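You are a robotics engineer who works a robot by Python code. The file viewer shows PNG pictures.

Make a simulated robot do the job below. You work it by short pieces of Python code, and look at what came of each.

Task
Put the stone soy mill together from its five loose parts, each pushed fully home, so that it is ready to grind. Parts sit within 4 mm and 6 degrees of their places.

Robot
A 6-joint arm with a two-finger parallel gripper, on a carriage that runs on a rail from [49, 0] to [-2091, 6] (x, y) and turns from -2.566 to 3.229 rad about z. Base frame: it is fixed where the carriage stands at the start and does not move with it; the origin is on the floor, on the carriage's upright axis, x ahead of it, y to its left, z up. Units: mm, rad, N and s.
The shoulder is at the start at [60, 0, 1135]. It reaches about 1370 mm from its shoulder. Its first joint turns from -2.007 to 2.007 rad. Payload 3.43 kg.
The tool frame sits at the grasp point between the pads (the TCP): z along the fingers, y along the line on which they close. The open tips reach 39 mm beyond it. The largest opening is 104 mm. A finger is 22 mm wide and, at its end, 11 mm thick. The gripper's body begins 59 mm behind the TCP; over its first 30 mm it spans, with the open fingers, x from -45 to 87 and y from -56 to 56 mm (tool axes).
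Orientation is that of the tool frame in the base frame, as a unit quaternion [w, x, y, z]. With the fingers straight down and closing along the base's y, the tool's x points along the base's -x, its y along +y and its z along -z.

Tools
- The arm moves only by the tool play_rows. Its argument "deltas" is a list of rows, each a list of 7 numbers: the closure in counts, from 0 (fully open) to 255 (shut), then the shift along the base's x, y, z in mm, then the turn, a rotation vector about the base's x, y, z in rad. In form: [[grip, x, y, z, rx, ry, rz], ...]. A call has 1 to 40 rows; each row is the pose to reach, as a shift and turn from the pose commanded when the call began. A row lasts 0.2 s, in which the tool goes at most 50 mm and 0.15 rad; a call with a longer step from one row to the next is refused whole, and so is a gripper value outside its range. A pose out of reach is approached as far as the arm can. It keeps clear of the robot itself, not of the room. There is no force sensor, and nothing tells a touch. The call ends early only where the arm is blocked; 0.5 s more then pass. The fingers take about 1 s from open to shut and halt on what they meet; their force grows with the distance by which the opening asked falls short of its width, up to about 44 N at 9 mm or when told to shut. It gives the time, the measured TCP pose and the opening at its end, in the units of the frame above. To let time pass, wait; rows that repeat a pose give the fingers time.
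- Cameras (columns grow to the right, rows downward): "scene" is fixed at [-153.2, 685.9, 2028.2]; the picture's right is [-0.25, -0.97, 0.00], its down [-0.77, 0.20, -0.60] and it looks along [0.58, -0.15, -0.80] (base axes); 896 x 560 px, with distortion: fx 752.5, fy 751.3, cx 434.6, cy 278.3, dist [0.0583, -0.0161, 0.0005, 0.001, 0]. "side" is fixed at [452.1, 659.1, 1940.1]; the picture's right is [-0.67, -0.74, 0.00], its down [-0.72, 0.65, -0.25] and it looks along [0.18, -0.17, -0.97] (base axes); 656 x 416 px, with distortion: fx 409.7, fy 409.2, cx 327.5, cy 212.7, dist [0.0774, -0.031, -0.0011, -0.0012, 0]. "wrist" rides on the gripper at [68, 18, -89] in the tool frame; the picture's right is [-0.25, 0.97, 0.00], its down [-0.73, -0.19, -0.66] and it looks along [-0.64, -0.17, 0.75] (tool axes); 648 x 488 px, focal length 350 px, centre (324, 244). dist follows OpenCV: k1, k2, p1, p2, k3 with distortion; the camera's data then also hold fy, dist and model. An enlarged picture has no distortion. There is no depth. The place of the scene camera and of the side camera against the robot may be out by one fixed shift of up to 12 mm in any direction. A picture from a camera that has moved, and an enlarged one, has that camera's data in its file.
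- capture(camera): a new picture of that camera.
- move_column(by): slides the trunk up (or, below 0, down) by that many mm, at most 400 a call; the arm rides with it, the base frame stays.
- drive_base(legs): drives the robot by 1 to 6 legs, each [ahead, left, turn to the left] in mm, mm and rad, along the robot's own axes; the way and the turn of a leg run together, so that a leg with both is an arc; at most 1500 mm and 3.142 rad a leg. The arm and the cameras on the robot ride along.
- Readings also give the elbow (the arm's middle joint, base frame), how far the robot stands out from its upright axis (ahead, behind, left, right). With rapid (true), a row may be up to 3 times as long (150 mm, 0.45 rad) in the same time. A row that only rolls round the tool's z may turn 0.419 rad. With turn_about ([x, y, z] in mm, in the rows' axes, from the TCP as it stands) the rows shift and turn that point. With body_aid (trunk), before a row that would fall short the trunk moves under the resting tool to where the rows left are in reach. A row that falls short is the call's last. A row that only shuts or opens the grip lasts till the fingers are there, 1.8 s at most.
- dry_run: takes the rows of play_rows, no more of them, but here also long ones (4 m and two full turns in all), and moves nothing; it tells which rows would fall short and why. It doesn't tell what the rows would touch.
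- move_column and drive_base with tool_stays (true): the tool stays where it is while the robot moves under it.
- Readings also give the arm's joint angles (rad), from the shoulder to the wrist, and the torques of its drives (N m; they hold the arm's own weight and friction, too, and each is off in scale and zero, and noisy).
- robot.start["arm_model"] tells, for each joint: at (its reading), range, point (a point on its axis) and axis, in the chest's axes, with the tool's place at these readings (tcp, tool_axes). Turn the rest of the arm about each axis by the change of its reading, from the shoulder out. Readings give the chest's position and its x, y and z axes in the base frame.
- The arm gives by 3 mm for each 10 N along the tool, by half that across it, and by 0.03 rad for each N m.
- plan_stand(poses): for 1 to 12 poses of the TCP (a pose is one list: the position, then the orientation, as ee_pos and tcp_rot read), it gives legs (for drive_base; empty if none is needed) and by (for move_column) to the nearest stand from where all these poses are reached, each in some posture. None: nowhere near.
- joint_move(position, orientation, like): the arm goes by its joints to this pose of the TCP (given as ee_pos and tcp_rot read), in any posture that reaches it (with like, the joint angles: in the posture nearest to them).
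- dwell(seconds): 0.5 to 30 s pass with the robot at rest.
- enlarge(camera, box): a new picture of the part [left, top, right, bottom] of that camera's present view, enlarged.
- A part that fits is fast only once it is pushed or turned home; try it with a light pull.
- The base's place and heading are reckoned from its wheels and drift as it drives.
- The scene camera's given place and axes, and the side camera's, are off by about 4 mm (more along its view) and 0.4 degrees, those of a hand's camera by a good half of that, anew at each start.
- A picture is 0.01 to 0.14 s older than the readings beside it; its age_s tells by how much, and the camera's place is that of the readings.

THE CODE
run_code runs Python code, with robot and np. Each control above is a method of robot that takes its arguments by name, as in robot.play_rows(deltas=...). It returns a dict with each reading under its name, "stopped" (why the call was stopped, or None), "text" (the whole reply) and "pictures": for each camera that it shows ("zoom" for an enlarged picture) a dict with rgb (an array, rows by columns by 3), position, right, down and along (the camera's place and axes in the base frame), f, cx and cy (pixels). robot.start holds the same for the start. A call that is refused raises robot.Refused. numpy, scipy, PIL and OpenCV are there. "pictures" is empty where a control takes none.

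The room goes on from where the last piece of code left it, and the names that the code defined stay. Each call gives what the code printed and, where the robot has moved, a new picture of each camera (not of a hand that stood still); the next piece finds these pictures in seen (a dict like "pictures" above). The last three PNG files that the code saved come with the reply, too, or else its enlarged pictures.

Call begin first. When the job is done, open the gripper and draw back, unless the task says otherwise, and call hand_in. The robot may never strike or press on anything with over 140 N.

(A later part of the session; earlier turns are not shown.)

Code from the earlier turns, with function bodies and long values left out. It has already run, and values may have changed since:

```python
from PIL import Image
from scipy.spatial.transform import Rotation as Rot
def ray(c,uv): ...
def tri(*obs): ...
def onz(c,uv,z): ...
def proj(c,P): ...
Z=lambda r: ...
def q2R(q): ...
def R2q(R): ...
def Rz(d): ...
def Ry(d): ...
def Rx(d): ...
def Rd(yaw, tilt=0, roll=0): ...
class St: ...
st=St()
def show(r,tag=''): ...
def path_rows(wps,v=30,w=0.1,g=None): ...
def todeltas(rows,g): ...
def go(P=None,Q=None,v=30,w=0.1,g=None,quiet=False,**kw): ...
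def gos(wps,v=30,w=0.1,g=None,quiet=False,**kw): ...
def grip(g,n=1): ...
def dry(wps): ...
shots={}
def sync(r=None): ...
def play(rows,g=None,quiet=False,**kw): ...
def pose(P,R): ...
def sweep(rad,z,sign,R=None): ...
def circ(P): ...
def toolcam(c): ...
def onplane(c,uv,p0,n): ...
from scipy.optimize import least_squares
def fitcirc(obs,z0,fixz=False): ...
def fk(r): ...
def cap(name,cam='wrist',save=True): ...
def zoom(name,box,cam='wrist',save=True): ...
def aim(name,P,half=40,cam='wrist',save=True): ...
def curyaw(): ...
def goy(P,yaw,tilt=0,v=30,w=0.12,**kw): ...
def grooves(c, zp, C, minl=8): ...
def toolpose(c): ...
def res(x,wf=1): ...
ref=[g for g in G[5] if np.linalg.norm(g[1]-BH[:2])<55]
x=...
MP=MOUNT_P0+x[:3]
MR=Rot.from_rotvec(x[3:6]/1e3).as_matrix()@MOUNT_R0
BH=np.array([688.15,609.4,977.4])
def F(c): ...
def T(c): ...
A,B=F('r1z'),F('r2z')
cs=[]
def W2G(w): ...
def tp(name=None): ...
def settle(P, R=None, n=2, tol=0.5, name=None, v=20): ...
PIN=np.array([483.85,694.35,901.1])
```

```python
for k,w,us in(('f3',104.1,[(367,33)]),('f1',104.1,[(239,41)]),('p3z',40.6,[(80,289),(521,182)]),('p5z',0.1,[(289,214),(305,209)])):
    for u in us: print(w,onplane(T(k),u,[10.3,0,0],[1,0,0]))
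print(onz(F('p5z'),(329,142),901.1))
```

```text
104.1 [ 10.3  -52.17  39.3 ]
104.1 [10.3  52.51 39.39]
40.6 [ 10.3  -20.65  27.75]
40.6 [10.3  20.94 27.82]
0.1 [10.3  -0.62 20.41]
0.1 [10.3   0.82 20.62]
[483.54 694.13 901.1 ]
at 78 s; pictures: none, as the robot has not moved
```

```python
def TIP(w): return 20.4+0.182*w
grip(W2G(30))
PIN=np.array([483.6,694.3,901.1])
settle([483.6,694.3,908.3],Rd(40),v=10)
grip(W2G(17)); grip(W2G(8)); grip(255)
aim('p4',PIN,70)
go(st.p+[0,0,30],v=10)
aim('p5',PIN+[0,0,15],70)
```

```text
t 78.6 pos [484.1, 694.1, 955.2] err [ 0.15 -0.6   0.5 ] rot err(mrad) [-1.88 -0.68 -0.25] w 29.6 stopped None
   q [-0.216, 0.878, 0.0, 1.723, 0.002, 0.543, 0.202] tau [1.38, -87.73, 5.15, -4.59, 0.46, -0.29, -0.13]
settled [483.11 693.87 910.29] err [-0.49 -0.43  1.99] rot [ 0.09  0.82 -0.15] cmd-P [-1.07 -0.24  0.74] w 29.6 tau [2.53, -87.94, 4.86, -2.93, 0.48, -0.07, 0.26]
 t 81.3 pos [483.9, 694.7, 910.2] err [1.37 0.64 1.16] rot err(mrad) [-1.88 -0.68 -0.25] w 17.1 stopped None
   q [-0.216, 0.93, 0.0, 1.726, 0.0, 0.485, 0.202] tau [2.6, -88.35, 5.61, -4.89, 0.55, -0.25, 0.09]
 t 81.9 pos [483.9, 694.7, 910.1] err [1.37 0.64 1.06] rot err(mrad) [-1.88 -0.68 -0.25] w 11.8 stopped None
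   q [-0.216, 0.932, 0.0, 1.726, 0.0, 0.485, 0.202] tau [1.84, -88.46, 5.42, -5.54, 0.61, -0.16, 0.06]
 t 82.5 pos [483.9, 694.7, 909.9] err [1.37 0.64 0.86] rot err(mrad) [-1.88 -0.68 -0.25] w 11.8 stopped None
   q [-0.216, 0.932, 0.0, 1.726, 0.0, 0.485, 0.202] tau [2.56, -89.9, 6.39, -3.14, 0.4, -0.16, -0.19]
 t 83.5 pos [483.2, 694.8, 940.3] err [0.67 0.74 1.26] rot err(mrad) [ 0.    0.   -0.25] w 11.8 stopped None
   q [-0.218, 0.894, 0.0, 1.726, 0.0, 0.522, 0.202] tau [0.47, -88.07, 3.87, -3.4, 0.43, -0.22, 0.12]
at 84 s; pictures: scene, wrist, side, p4z.png, p5z.png
```

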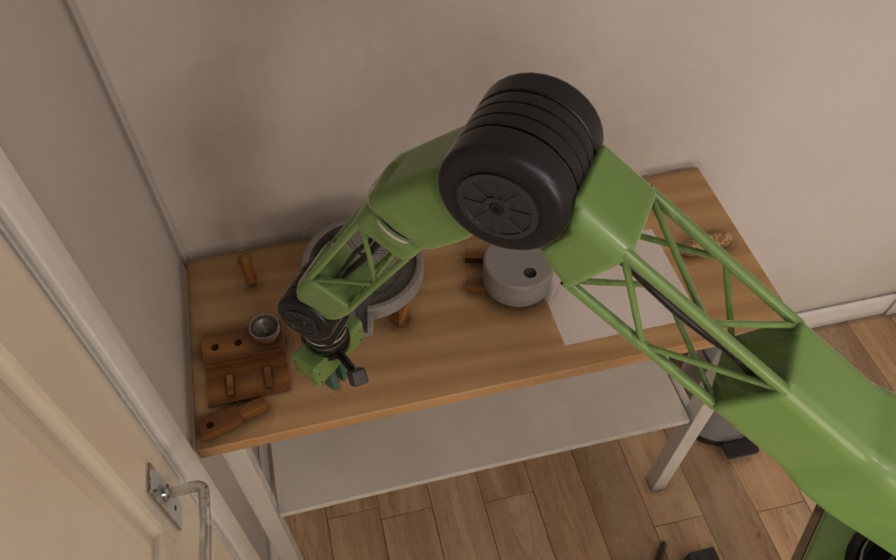

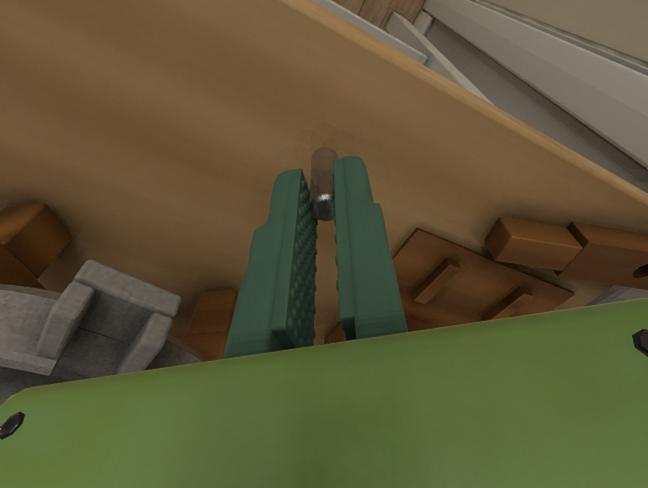

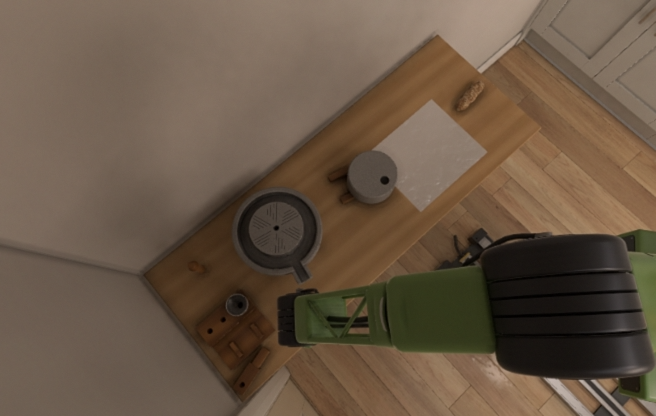

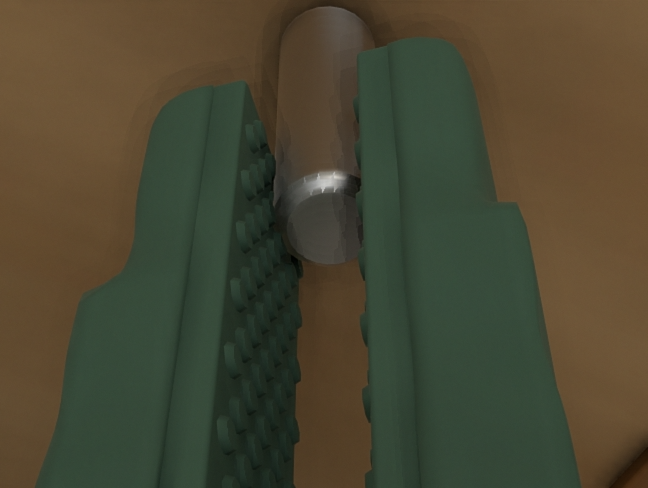

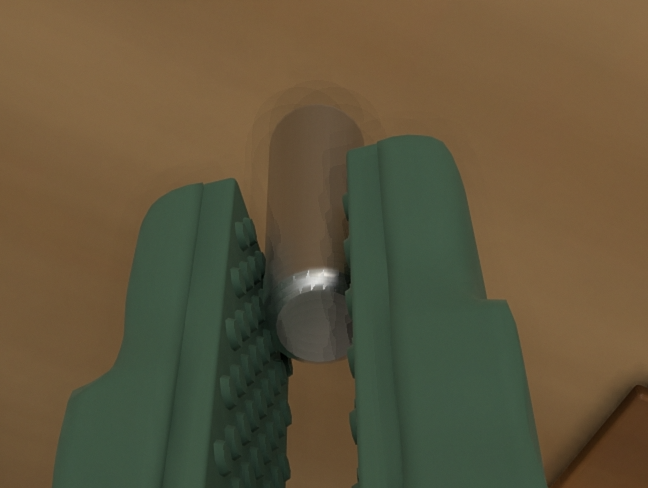

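```python
print(onplane(T('p5z'),(316,325),[0,0,8.8],[0,0,1]), onplane(T('p5z'),(316,105),[0,0,47.3],[0,0,1]))
for k in('p4z','p5z'): print(k,shots[k]['f'],shots[k]['cx'],shots[k]['cy'])
print(onplane(T('p4z'),(326,228),[0,0,8.8],[0,0,1]), onplane(T('p4z'),(327,6),[0,0,47.3],[0,0,1]))
go([500,690,1070],Rd(40))
go([688,609.4,1070],Rd(40))
settle([688.2,609.4,1036],Rd(40),v=10)
aim('p6',BH+[0,0,10],50)
```

```text
[-0.34 -0.    8.8 ] [ 4.5  1.3 47.3]
p4z 1217.7 324.0 345.0
p5z 1217.7 313.5 442.6
[-0.4  -0.07  8.8 ] [ 4.66  1.4  47.3 ]
 t 85.1 pos [499.6, 688.8, 1070.0] err [-0.4 -1.2  0. ] rot err(mrad) [-1.88 -0.68 -0.25] w 11.8 stopped None
   q [-0.197, 0.759, 0.0, 1.672, 0.0, 0.712, 0.183] tau [1.63, -82.6, 6.45, -7.51, 0.42, -0.42, 0.06]
 t 87.0 pos [688.9, 608.3, 1072.3] err [ 0.9 -1.1  2.3] rot err(mrad) [-2.56  1.2   2.32] w 11.8 stopped None
   q [0.017, 0.848, 0.0, 1.449, 0.002, 0.846, -0.033] tau [3.15, -89.34, 5.74, -6.68, 0.63, -0.17, 0.09]
settled [ 687.31  608.75 1036.85] err [-0.89 -0.65  0.85] rot [-1.09  0.62  0.39] cmd-P [-0.1   0.51 -0.72] w 11.8 tau [1.44, -91.51, 5.18, -5.96, 0.5, -0.51, 0.13]
at 89 s; pictures: scene, wrist, side, p6z.png
```

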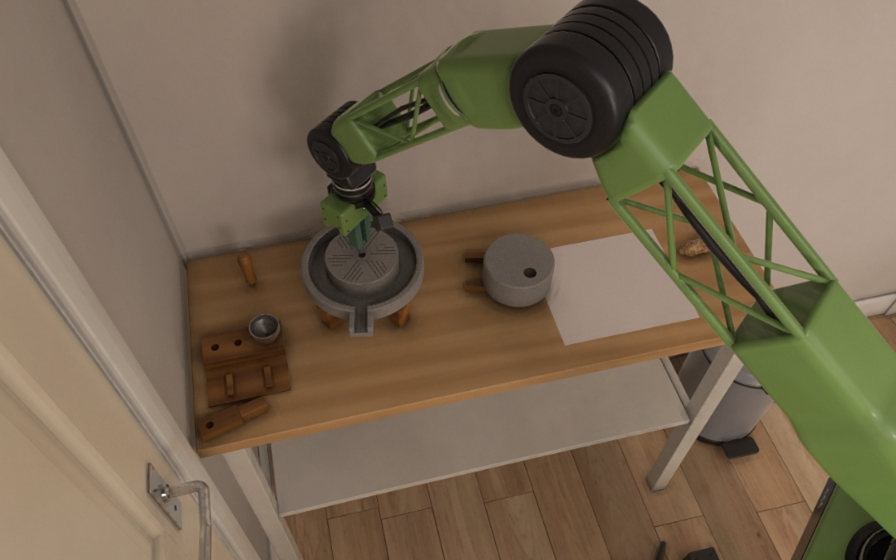

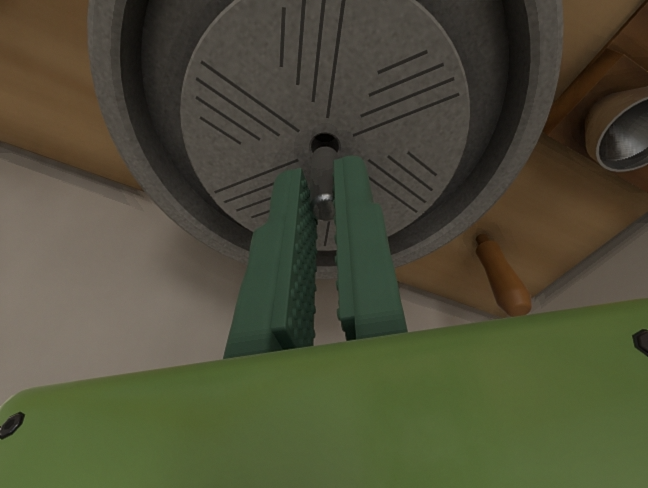

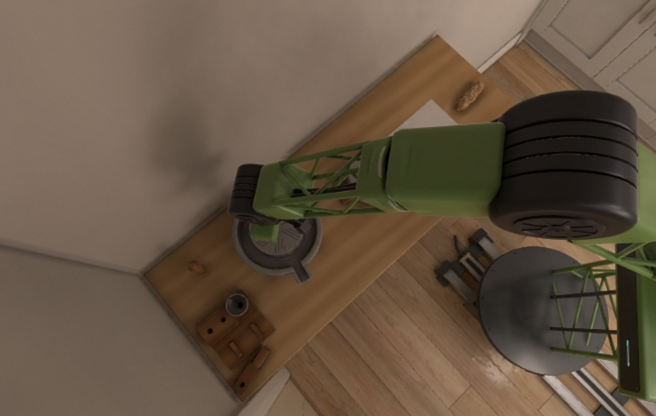

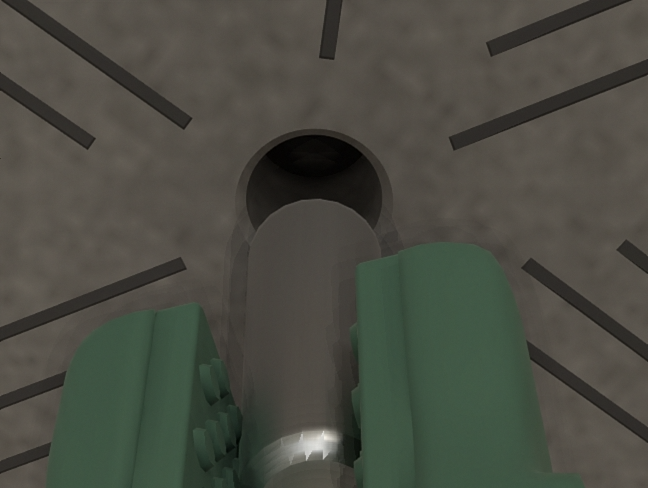

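```python
GP=x[46:].reshape(-1,2).copy(); GL=np.array([g[2] for g in ref])
def bedpose(c):
    f=F(c); gs,_=grooves(f,977.4,BH); ob=[]
    for u,p,L in gs:
        d=np.linalg.norm(GP-p,axis=1);j=d.argmin()
        if d[j]<3 and abs(L-GL[j])<1.5: ob.append((j,u))
    p0,R0_=f['tp'],f['tR']
    def rs(y):
        R=Rot.from_rotvec(y[3:]/1e3).as_matrix()@R0_;cp=p0+y[:3]+R@MP;cR=R@MR;o=[]
        for j,u in ob:
            q=cR.T@(np.r_[GP[j],977.4]-cp);o+=list((c['f']*q[:2]/q[2]+[c['cx'],c['cy']]-u)/.15)
        return np.r_[o,y[:3]/.6,y[3:]/1.2]
    s=least_squares(rs,np.zeros(6),loss='soft_l1');y=s.x
    return p0+y[:3],Rot.from_rotvec(y[3:]/1e3).as_matrix()@R0_,len(ob),y
PT=np.array([-0.9,-0.1,48.8])
def pinreport():
    c=cap('tmp',save=False);p,R,n,y=bedpose(c);t=p+R@PT-BH
    print('pin tip rel hole',t,'n',n,'corr',y,'cmd',st.p,'tau',st.last['joint torques']);return t
t=pinreport()
go(st.p-[t[0],t[1],t[2]-3],v=5,quiet=True); t=pinreport()
if np.linalg.norm(t[:2])>0.6:
    go(st.p-[t[0]*.7,t[1]*.7,0],v=5,quiet=True); t=pinreport()
```

```text
pin tip rel hole [-0.55 -0.39 10.65] n 13 corr [-0.43 -0.18  0.01 -0.05 -0.    0.48] cmd [ 688.1   609.91 1035.28] tau [1.44, -91.51, 5.18, -5.96, 0.5, -0.51, 0.13]
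pin tip rel hole [1.16 0.72 1.83] n 12 corr [-0.59  0.36  0.14  0.29 -0.69  0.77] cmd [ 688.65  610.29 1027.63] tau [2.69, -91.21, 5.1, -8.03, 0.27, -0.43, 0.19]
pin tip rel hole [-0.17 -0.04  1.98] n 12 corr [-0.32 -0.02 -0.37  0.16 -0.39  0.51] cmd [ 687.84  609.79 1027.63] tau [1.7, -92.07, 5.07, -4.47, 0.69, -0.37, -0.05]
at 90 s; pictures: scene, wrist, side
```

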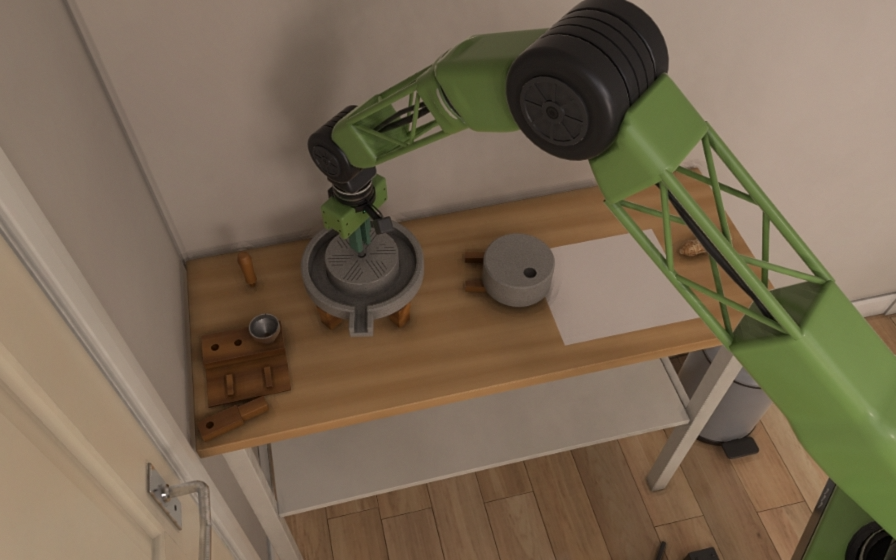

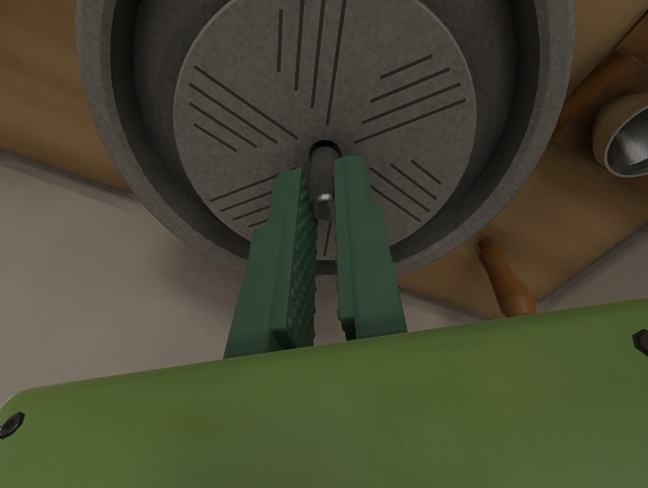

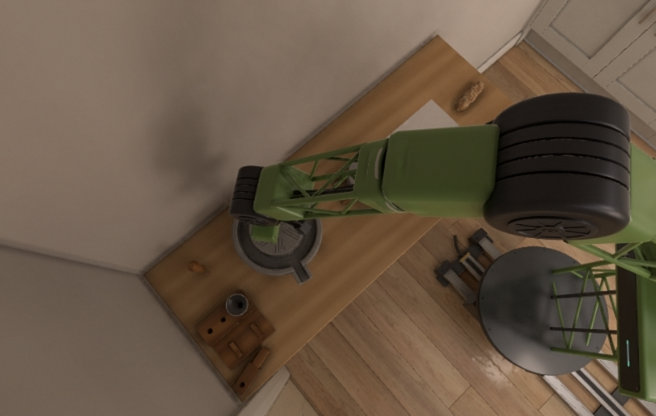

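```python
for dz in (6,6,5,3):
    go(st.p-[0,0,dz],v=3,quiet=True); t=pinreport(); print('   lag',(t[2]+977.4+48.8)-st.p[2])
aim('p7',BH+[0,0,10],60)
```

```text
pin tip rel hole [-0.15 -0.06 -3.47] n 12 corr [-0.02 -0.04 -0.09 -0.2  -0.16  0.88] cmd [ 687.84  609.79 1021.63] tau [1.4, -90.81, 5.19, -7.08, 0.78, -0.39, -0.04]
   lag 1.0966838339127207
pin tip rel hole [-0.03 -0.14 -8.74] n 12 corr [ 0.11  0.05  1.04  0.1  -0.58  1.86] cmd [ 687.84  609.79 1015.63] tau [2.15, -91.33, 6.28, -7.49, 0.4, -1.41, 0.27]
   lag 1.8270699734069922
pin tip rel hole [ -0.03  -0.23 -14.63] n 11 corr [-0.51  0.21  0.03  0.57 -0.62  1.68] cmd [ 687.84  609.79 1010.63] tau [1.42, -92.41, 5.49, -5.03, 0.38, -0.21, 0.21]
   lag 0.9328017282475685
pin tip rel hole [ -0.12  -0.1  -18.22] n 12 corr [-0.77  0.32 -0.38  0.26  0.11  1.26] cmd [ 687.84  609.79 1007.63] tau [-0.61, -93.53, 5.44, -7.31, 0.73, -1.19, 0.16]
   lag 0.34291956009644764
at 93 s; pictures: scene, wrist, side, p7z.png
```

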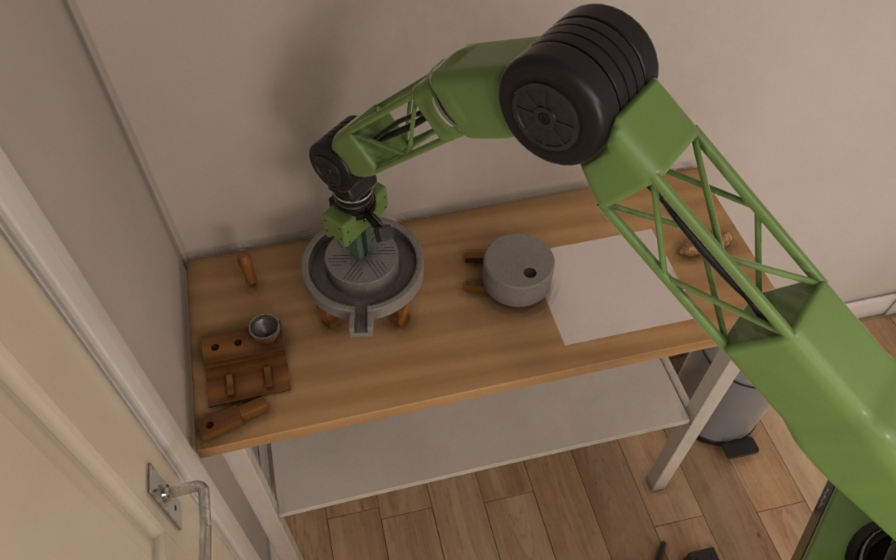

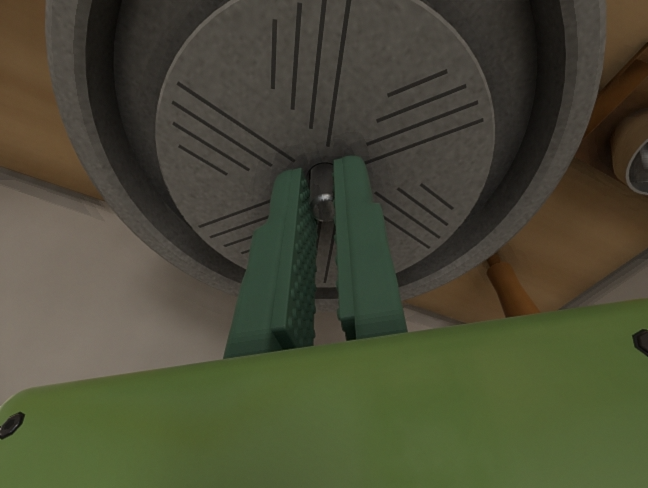

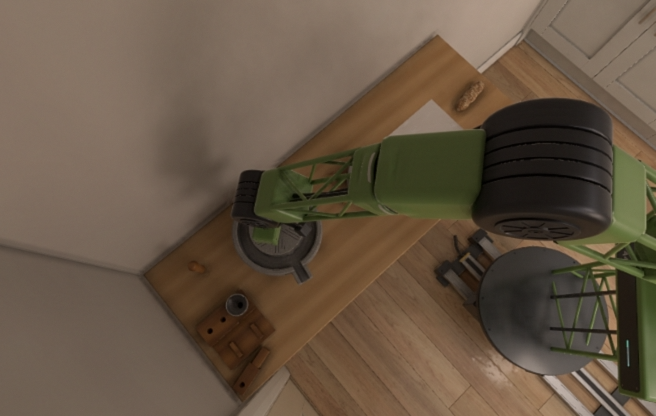

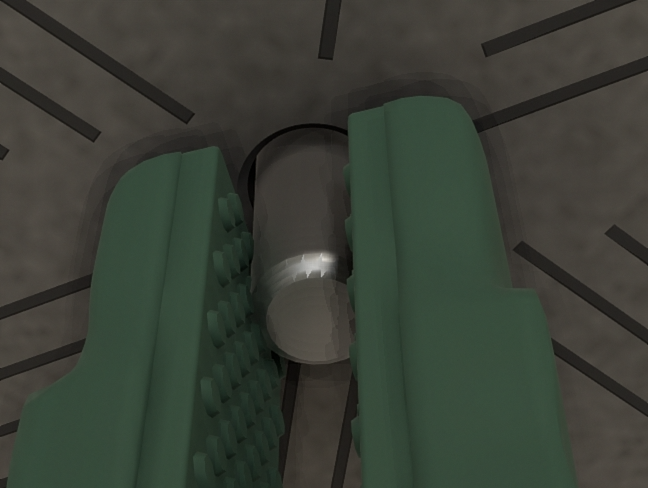

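```python
print(onplane(T('p7z'),(314,320),[0,0,0],[0,1,0]))
for dz in (2,2,2,2,2,2):
    go(st.p-[0,0,dz],v=2,quiet=True); t=pinreport(); lag=(t[2]+977.4+48.8)-st.p[2]; print('   lag',lag, st.last['ee_pos'])
    if lag>8 or t[2]<-25: break
aim('p8',BH+[0,0,10],60)
```

```text
[-0.76  0.    9.12]
pin tip rel hole [ -0.19  -0.13 -18.8 ] n 12 corr [ 0.23  0.06 -0.24  0.    0.05  1.27] cmd [ 687.84  609.79 1005.63] tau [1.54, -91.69, 5.11, -5.58, 0.28, -0.33, -0.1]
   lag 1.76466980490477 [686.9, 608.3, 1008.2]
pin tip rel hole [ -0.17  -0.08 -18.84] n 12 corr [ 0.17 -0.05  0.15  0.22  0.06  1.42] cmd [ 687.84  609.79 1003.63] tau [0.97, -82.72, 5.16, -3.97, 0.66, -0.64, -0.26]
   lag 3.7240492882885974 [686.8, 608.3, 1008.1]
pin tip rel hole [ -0.17  -0.08 -18.86] n 12 corr [ 0.21  0.15 -0.09  0.35 -0.09  1.04] cmd [ 687.84  609.79 1001.63] tau [0.76, -76.38, 6.75, -4.23, 0.82, -1.23, 0.17]
   lag 5.708420488859815 [686.9, 608.5, 1008.1]
pin tip rel hole [ -0.15  -0.05 -18.93] n 12 corr [-0.22  0.31 -0.02  0.27 -0.19  1.31] cmd [687.84 609.79 999.63] tau [0.65, -72.02, 5.29, -4.09, 0.55, -0.81, -0.22]
   lag 7.6356421976977344 [686.8, 608.3, 1008.1]
pin tip rel hole [ -0.13  -0.04 -18.92] n 12 corr [-0.3   0.11 -0.02  0.45 -0.09  1.32] cmd [687.84 609.79 997.63] tau [-2.48, -71.07, 6.9, -3.69, 0.53, -1.44, 0.32]
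   lag 9.644866596721158 [686.8, 608.4, 1008.1]
at 95 s; pictures: scene, wrist, side, p8z.png
```

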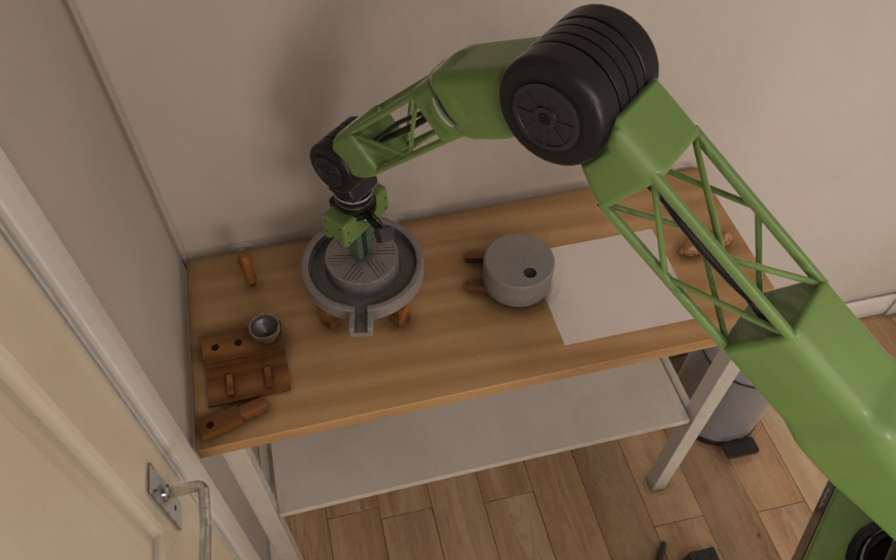

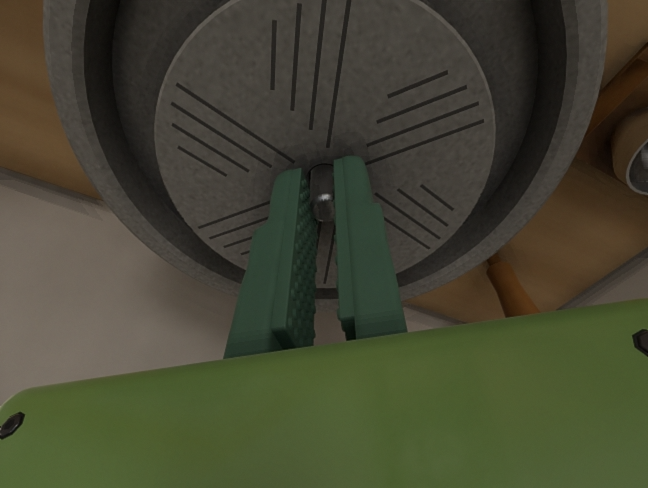

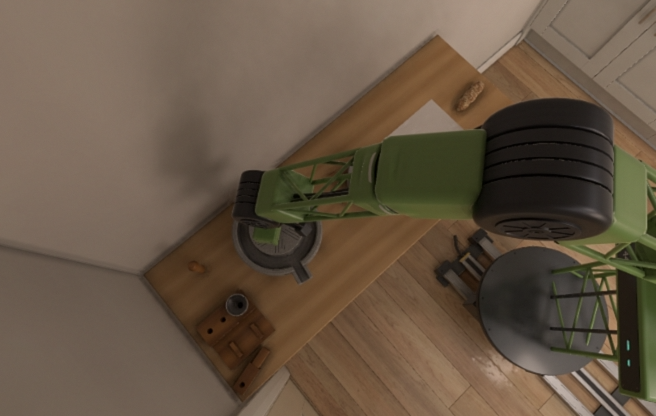

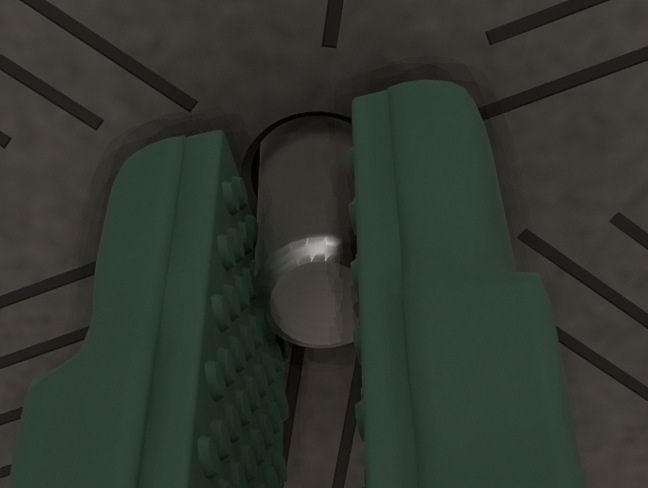

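```python
go(st.p+[0,0,9],v=3,quiet=True); t=pinreport()
for dz in (2,2):
    go(st.p+[0,0,dz],v=2,quiet=True); t=pinreport(); lag=(t[2]+977.4+48.8)-st.p[2]; print('   lag',lag)
```

```text
pin tip rel hole [ -0.15  -0.07 -18.77] n 12 corr [ 0.02  0.08 -0.06  0.45 -0.14  0.98] cmd [ 687.84  609.79 1006.63] tau [-0.28, -93.37, 6.89, -7.4, 0.59, -0.85, -0.08]
pin tip rel hole [ -0.15  -0.09 -18.74] n 12 corr [ 0.09  0.14 -0.11  0.77 -0.09  1.1 ] cmd [ 687.84  609.79 1008.63] tau [-1.33, -95.37, 4.83, -8.96, 1.05, -0.75, 0.15]
   lag -1.1766970828874719
pin tip rel hole [ -0.04  -0.17 -15.86] n 11 corr [-0.53  0.42  0.8   0.2  -0.61  1.06] cmd [ 687.84  609.79 1010.63] tau [0.31, -94.39, 3.5, -6.58, 0.55, -0.9, 0.27]
   lag -0.29598489323029753
at 97 s; pictures: scene, wrist, side
```

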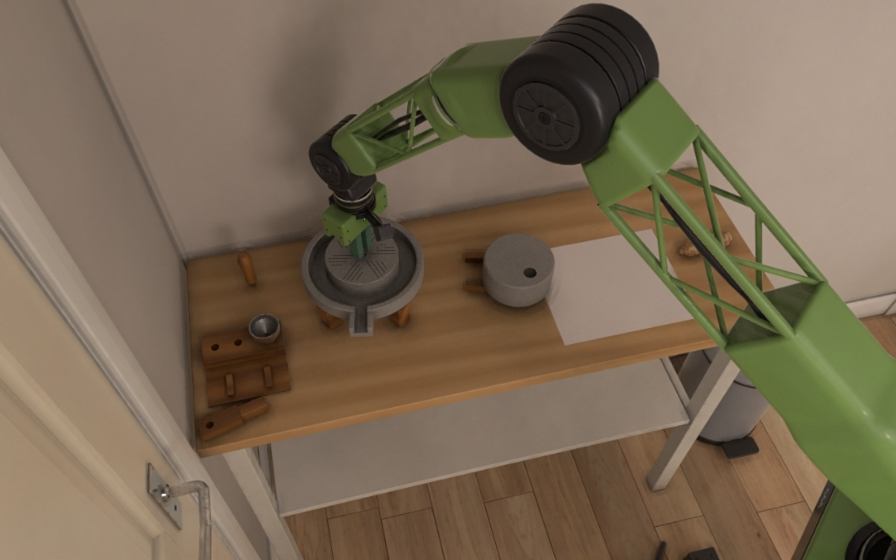

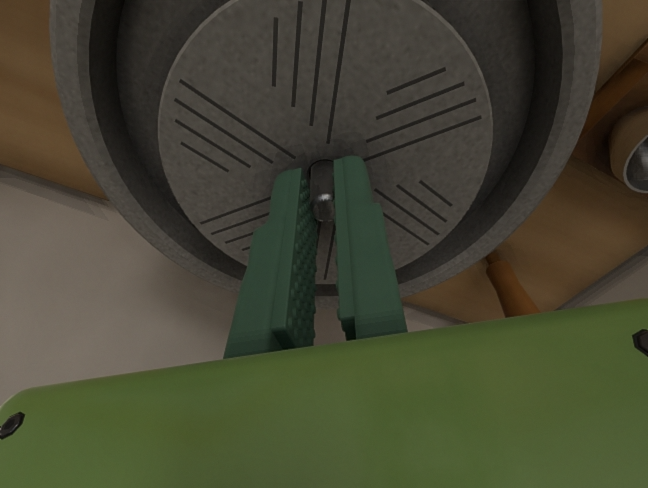

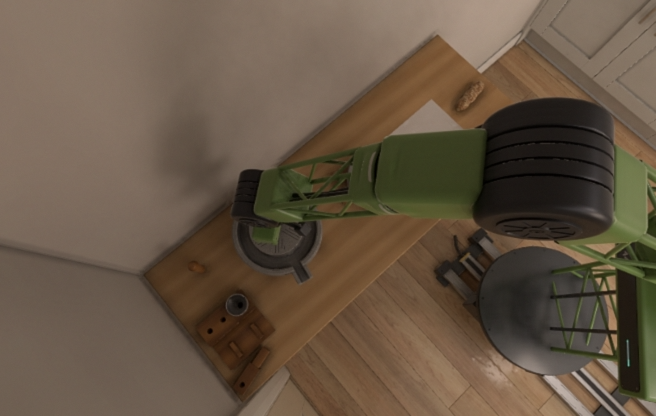

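```python
go([687.84,609.79,1001],v=3,quiet=True); t=pinreport()
go([687.84,609.79,1007],v=3,quiet=True); t=pinreport()
grip(W2G(24))
go(st.p+[0,0,28],v=10,quiet=True)
c=aim('p9',BH+[0,0,12],60)
grip(255)
go([687.9,609.7,1021],v=5,quiet=True)
for z in (1017,1012,1008,1004):
    go([687.9,609.7,z],v=2,quiet=True); c=cap('tmp',save=False);p,R,n,y=bedpose(c); print(z,p,'tip above bed',p[2]-20.4-977.4,n,st.last['joint torques'])
go([687.9,609.7,1045],v=8,quiet=True); grip(W2G(60))
c=aim('p10',BH+[0,0,12],45)
```

```text
pin tip rel hole [ -0.13  -0.05 -18.91] n 12 corr [-0.61 -0.09  0.26  0.15 -0.13  0.9 ] cmd [ 687.84  609.79 1001.  ] tau [-0.75, -75.4, 4.78, -3.93, 0.56, -1.27, 0.16]
pin tip rel hole [ -0.15  -0.04 -18.82] n 12 corr [-0.55 -0.02  0.58  0.07 -0.23  1.41] cmd [ 687.84  609.79 1007.  ] tau [-2.6, -93.88, 4.47, -8.38, 0.74, -0.66, -0.1]
 t 99.1 pos [688.4, 610.7, 1007.4] err [0.56 0.91 0.4 ] rot err(mrad) [-3.25  3.07 -0.25] w 24.3 stopped None
   q [0.016, 0.908, 0.0, 1.473, -0.003, 0.766, -0.026] tau [1.14, -91.91, 8.41, -5.1, 0.1, -0.51, 0.0]
 t 100.7 pos [687.5, 610.7, 1036.0] err [-0.34  0.91  1.  ] rot err(mrad) [-3.25  3.07 -0.25] w 0.1 stopped None
   q [0.016, 0.88, 0.0, 1.464, -0.002, 0.801, -0.028] tau [2.04, -91.77, 6.01, -6.4, 0.21, -0.35, 0.11]
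1017 [ 687.96  609.58 1018.36] tip above bed 20.55954936305011 13 [0.15, -89.32, 4.19, -4.9, 0.55, -0.18, -0.08]
1012 [ 687.89  609.51 1018.3 ] tip above bed 20.504797107554737 13 [0.84, -77.94, 5.08, -4.29, 0.77, -0.16, -0.21]
1008 [ 687.85  609.49 1018.32] tip above bed 20.515638486113744 14 [1.68, -66.87, 5.02, -0.3, 0.5, -0.64, 0.18]
1004 [ 687.84  609.45 1018.28] tip above bed 20.479077612196534 13 [2.33, -53.34, 4.65, 0.11, 0.68, -0.84, -0.05]
 t 106.9 pos [688.7, 609.5, 1045.0] err [ 0.8 -0.2  0. ] rot err(mrad) [-2.56  1.2  -0.25] w 59.8 stopped None
   q [0.016, 0.871, 0.0, 1.461, -0.002, 0.813, -0.028] tau [1.11, -90.28, 4.75, -5.58, 0.55, -0.26, 0.04]
at 107 s; pictures: scene, wrist, side, p9z.png, p10z.png
```

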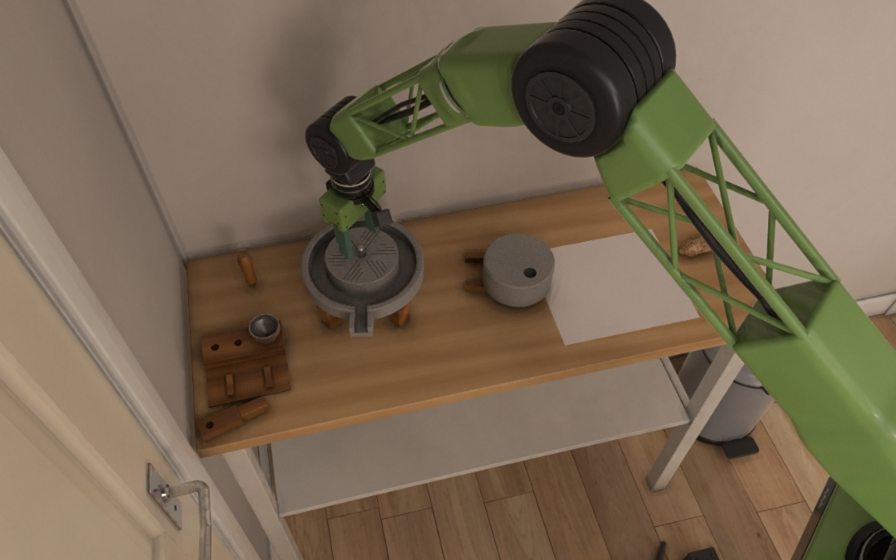

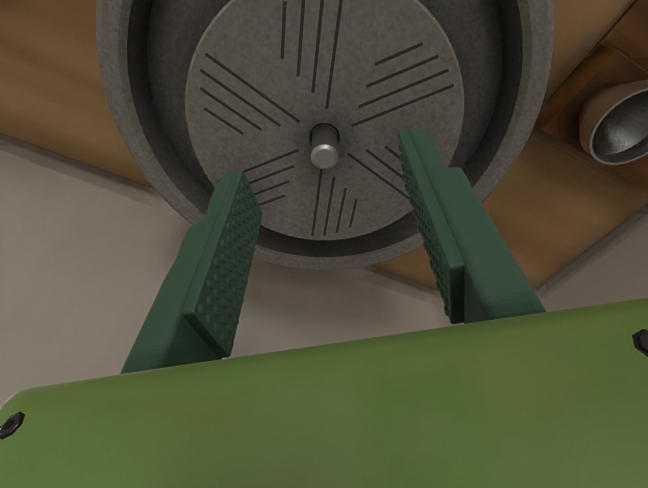

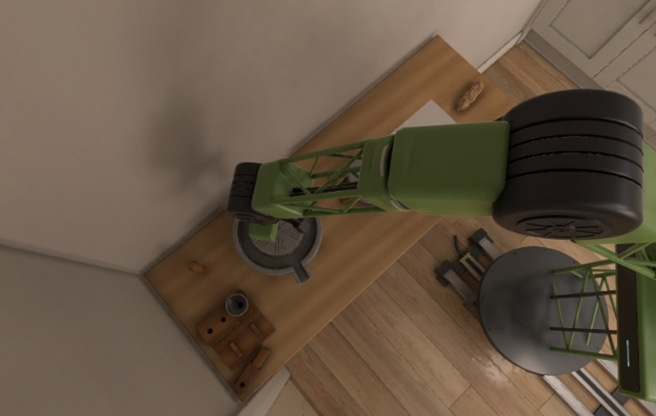

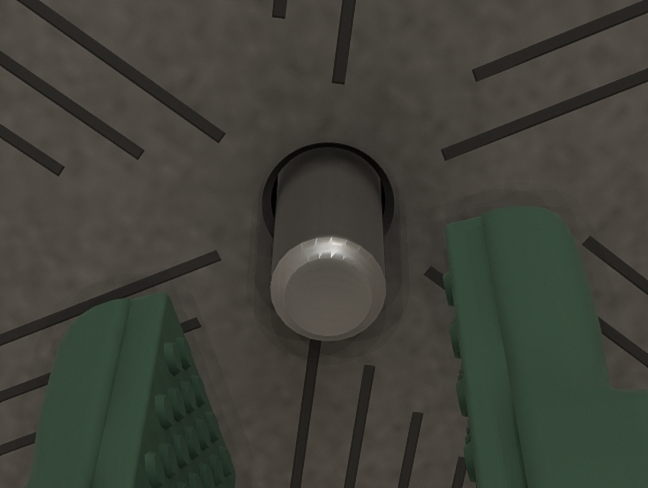

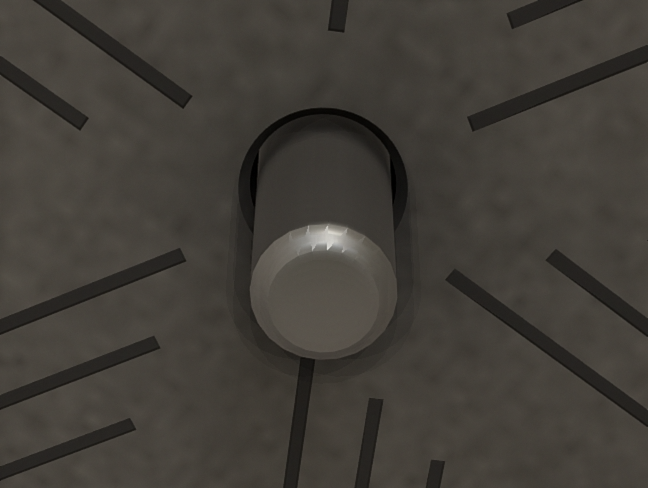

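```python
go([680,590,1100],Rd(40),g=0)
goy([625,345,1060],60)
FH=np.array([607.3,318.2,934])
goy([610,322,1010],15); aim('s1',FH,41)
goy([640,320,1020],105); aim('s2',FH,41)
goy([650,335,1030],170); aim('s3',FH,41)
Image.fromarray(np.hstack([shots[k]['rgb'] for k in('s1','s2','s3')])).save('m.png')
Image.fromarray(np.hstack([shots[k+'z']['rgb'] for k in('s1','s2','s3')])).save('m2.png')
```

```text
t 108.0 pos [679.1, 588.9, 1101.6] err [-0.9 -1.1  1.6] rot err(mrad) [ 3.76  1.37 -0.25] w 104.1 stopped None
   q [0.03, 0.796, 0.0, 1.494, 0.005, 0.85, -0.045] tau [0.37, -85.51, 4.61, -5.98, 0.22, -0.44, 0.0]
 t 110.3 pos [625.0, 345.2, 1060.5] err [0.  0.2 0.5] rot err(mrad) [-3.46 -2.    0.03] w 104.1 stopped None
   q [0.25, 0.66, 0.0, 1.96, -0.005, 0.518, -0.604] tau [4.86, -73.75, 5.59, -5.28, 0.32, -0.25, 0.09]
 t 112.1 pos [610.7, 321.7, 1010.9] err [ 0.7 -0.3  0.9] rot err(mrad) [-4.23  1.46  1.06] w 104.1 stopped None
   q [0.269, 0.705, 0.0, 2.033, -0.009, 0.405, 0.161] tau [2.46, -73.21, 6.42, -1.93, 0.33, -0.17, 0.13]
 t 115.3 pos [640.6, 318.8, 1020.5] err [ 0.6 -1.2  0.5] rot err(mrad) [-2.8  -0.37 -0.81] w 104.1 stopped None
   q [0.29, 0.712, 0.0, 1.969, -0.005, 0.461, -1.433] tau [1.94, -76.93, 4.76, -2.01, 0.33, -0.22, 0.21]
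 t 117.8 pos [650.3, 335.3, 1031.0] err [0.3 0.3 1. ] rot err(mrad) [-3.99  0.35  6.26] w 104.1 stopped None
   q [0.276, 0.712, 0.0, 1.929, -0.007, 0.499, -2.555] tau [2.01, -76.67, 4.7, -4.56, 0.39, -0.47, 0.29]
at 118 s; pictures: scene, wrist, side, s3z.png, m.png, m2.png
```

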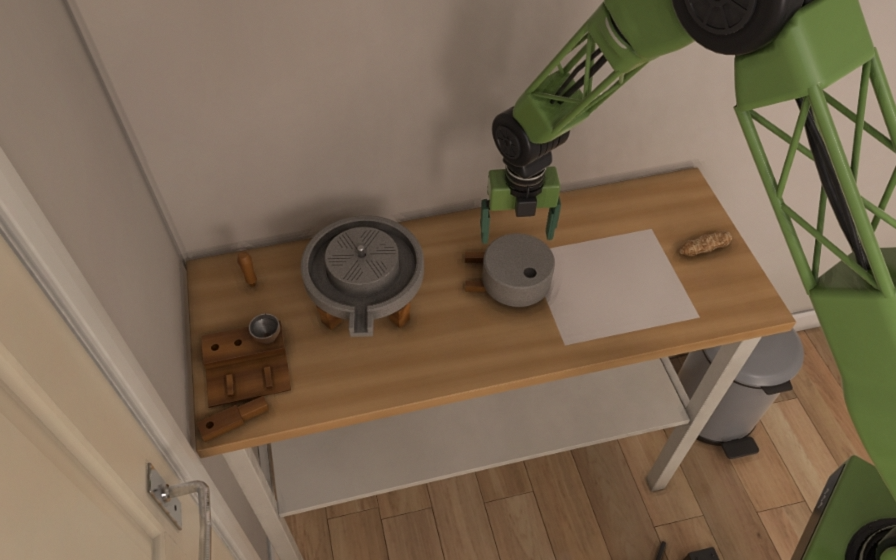

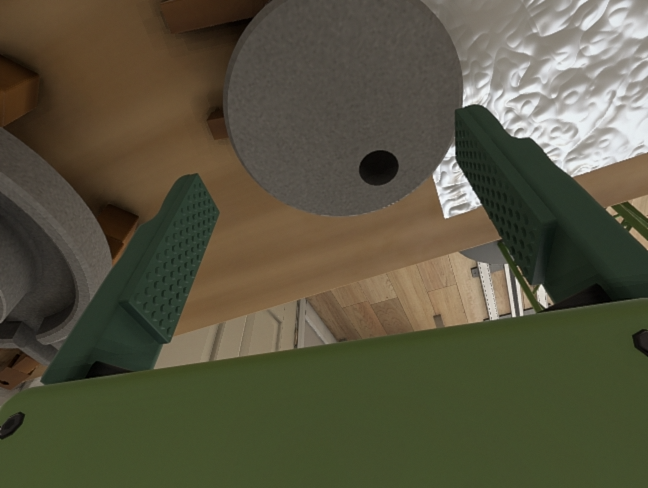

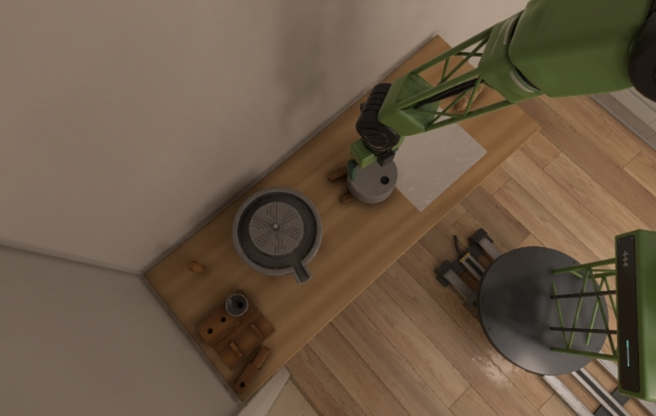

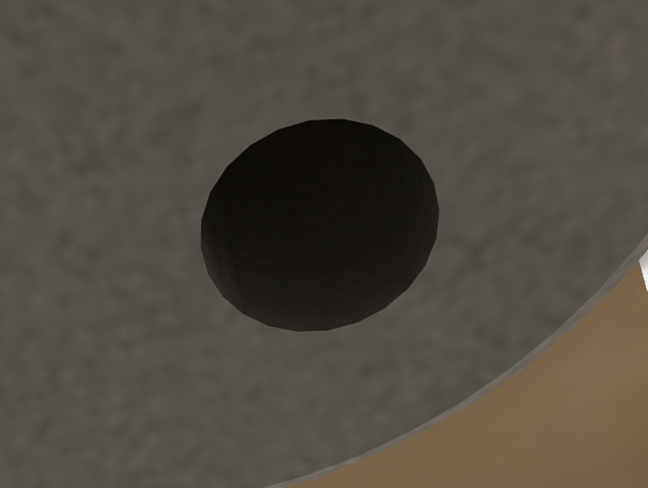

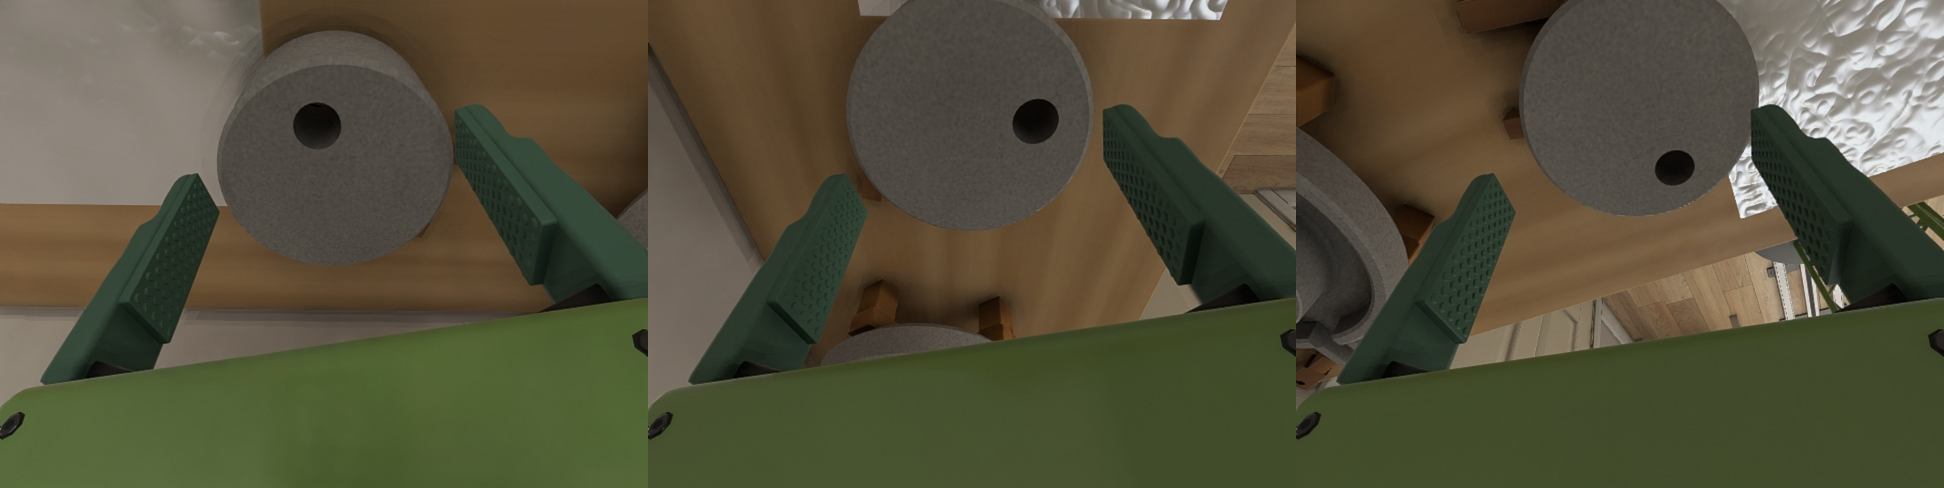

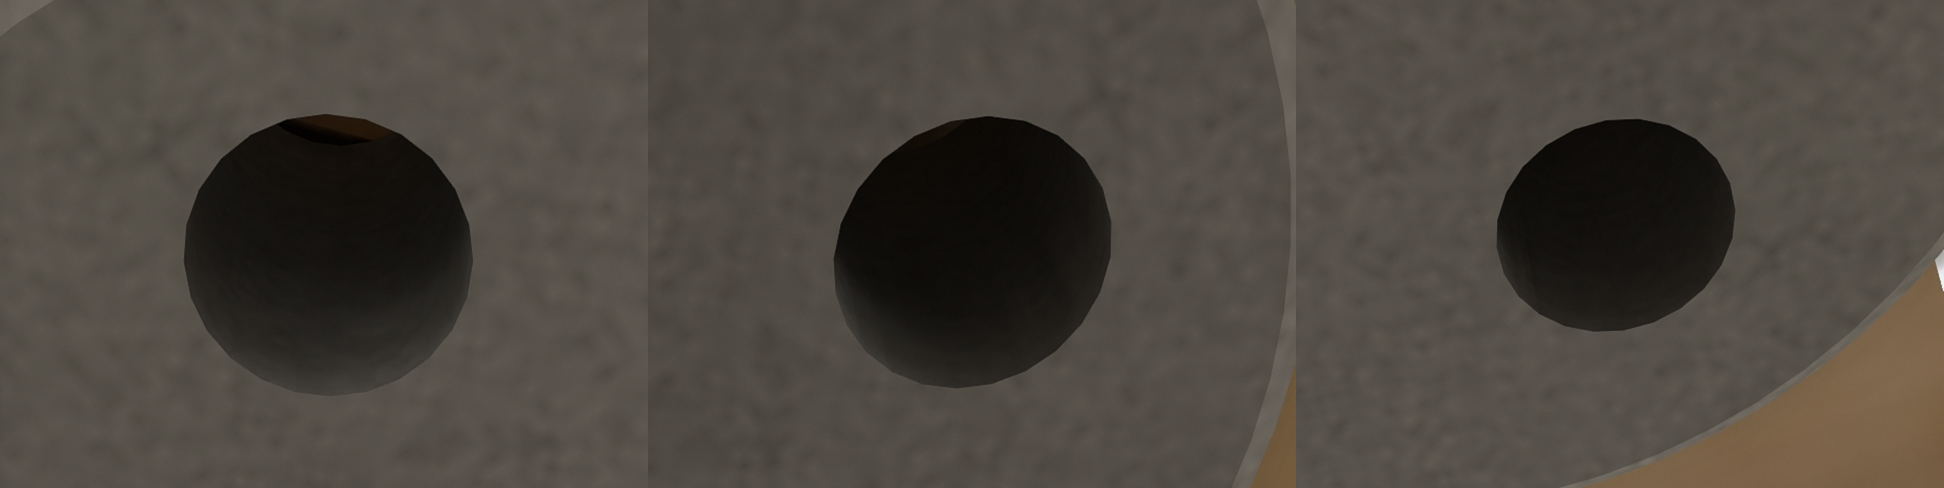

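```python
from scipy.ndimage import map_coordinates,gaussian_filter1d,gaussian_filter
def P2(c,P):
    Q=np.atleast_2d(P)-np.array(c['position']);d=Q@np.array(c['along'])
    return np.c_[c['f']*(Q@np.array(c['right']))/d+c['cx'],c['f']*(Q@np.array(c['down']))/d+c['cy']]
def edgecirc(c,C,r,band=3,sign=1,angs=None,ax=np.eye(3),thr=2.0,chan=None,sm=1.0):
    g=c['rgb'].astype(float); g=g.mean(2) if chan is None else chan(g); g=gaussian_filter(g,sm); H,W=g.shape
    rs=np.linspace(r-band,r+band,121);out=[]
    for a in (np.arange(0,360,6) if angs is None else angs):
        d=ax@np.array([np.cos(np.radians(a)),np.sin(np.radians(a)),0]);u=P2(c,np.array(C)+rs[:,None]*d)
        if u.min()<2 or u[:,0].max()>W-2 or u[:,1].max()>H-2: continue
        v=map_coordinates(g,[u[:,1]-.5,u[:,0]-.5],order=1);step=np.linalg.norm(u[1]-u[0])
        gr=gaussian_filter1d(v,max(1,.7/step),order=1)/step; gr=np.abs(gr) if sign==0 else gr*sign
        k=gr.argmax()
        if gr[k]>thr and 2<k<118: out.append(u[k])
    return out
def fitc(obs,x0,fix=()):
    x0=np.array(x0,float);fr=[i for i in range(4) if i not in fix]
    def rs(y):
        xx=x0.copy();xx[fr]=y
        P=np.vstack([[onz(c,u,xx[3]) for u in us] for c,us in obs if len(us)]);return np.linalg.norm(P[:,:2]-xx[:2],axis=1)-xx[2]
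    s=least_squares(rs,x0[fr],loss='cauchy',f_scale=0.3);xx=x0.copy();xx[fr]=s.x
    return xx,np.median(np.abs(s.fun)),len(s.fun)
ob=[(F(k),edgecirc(F(k),FH,12,3,1)) for k in('s1z','s2z','s3z')]
xx,e,n=fitc(ob,[607,318,12,934]);print(xx,e,n)
for o in ob: print(fitc([o],xx,fix=(3,)))
SC=np.array([640,327,xx[3]-3])
ob=[(F(k),edgecirc(F(k),SC,65,3,0,chan=lambda g:(g[...,0]-g[...,2])*2+0*g[...,1],thr=4)) for k in('s1','s2','s3')]
for o in ob: print(fitc([o],[640,327,65,SC[2]],fix=(3,)))
ob=[(F(k),edgecirc(F(k),SC+[0,0,3],62,1.8,0,thr=1)) for k in('s1','s2','s3')]
for o in ob: print(fitc([o],[640,327,62,xx[3]],fix=(3,)))
```

```text
[608.77 318.54  11.77 935.94] 0.21946377562352026 180
(array([608.81, 318.19,  11.76, 935.94]), np.float64(0.029296724429493715), 60)
(array([608.44, 318.7 ,  11.78, 935.94]), np.float64(0.025292451837411356), 60)
(array([608.99, 318.69,  11.77, 935.94]), np.float64(0.028054625551796164), 60)
(array([641.94, 327.5 ,  64.23, 932.94]), np.float64(0.05828778495502718), 39)
(array([641.74, 327.78,  64.37, 932.94]), np.float64(0.07212727166907484), 49)
(array([642.29, 327.18,  65.02, 932.94]), np.float64(0.10994540347711279), 38)
(array([639.85, 327.25,  62.75, 935.94]), np.float64(0.15076377348302117), 50)
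(array([640.67, 326.91,  62.42, 935.94]), np.float64(0.22927076369997934), 47)
(array([641.43, 327.02,  62.21, 935.94]), np.float64(0.2847947330349925), 39)
at 118 s; pictures: none, as the robot has not moved
```

```python
FH=np.array([608.75,318.5,935.9]);SC=np.array([641.9,327.5,935.9])
YW=105.2; R=Rd(YW)
goy([660,332,1020],YW,g=W2G(98))
w=st.last['width']
FA=np.array([0,w/2+5.5,TIP(w)])
def holeerr():
    c=aim('tmp',FH,55,save=False); f=F(c); e=edgecirc(f,FH,11.77,2.5,1,thr=3)
    xx,_,n=fitc([(f,e)],[*FH[:2],11.77,FH[2]],fix=(2,3))
    tip=f['tp']+f['tR']@FA; print('hole',xx[:2],n,'tip-hole',tip-xx[[0,1,3]],'cmd',st.p,'tau',st.last['joint torques']); return tip-xx[[0,1,3]]
go(FH+[0,0,10]-R@FA,R,v=10)
e=holeerr()
go(st.p-e+[0,0,3],v=4,quiet=True); e=holeerr()
Image.fromarray(shots['tmpz']['rgb']).save('m.png')
```

```text
t 120.2 pos [660.8, 330.6, 1019.7] err [ 0.8 -1.4 -0.3] rot err(mrad) [-4.39  0.84  2.9 ] w 98.1 stopped None
   q [0.286, 0.733, 0.0, 1.913, -0.002, 0.499, -1.436] tau [0.94, -79.61, 4.54, -4.1, 0.22, -0.23, 0.09]
 t 121.5 pos [663.1, 330.8, 986.0] err [ 1.71 -2.    1.85] rot err(mrad) [-1.96  4.02  1.31] w 98.1 stopped None
   q [0.286, 0.778, 0.0, 1.916, -0.002, 0.45, -1.436] tau [2.23, -80.27, 6.76, -3.47, 0.41, -0.32, 0.09]
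hole [609.07 318.95] 47 tip-hole [ 1.08 -1.53 11.28] cmd [661.39 332.8  984.15] tau [2.23, -80.27, 6.76, -3.47, 0.41, -0.32, 0.09]
hole [608.76 319.08] 49 tip-hole [-0.39  0.49  2.85] cmd [660.31 334.33 975.87] tau [1.43, -79.84, 4.58, -2.19, 0.45, -0.49, -0.12]
at 122 s; pictures: scene, wrist, side, m.png
```

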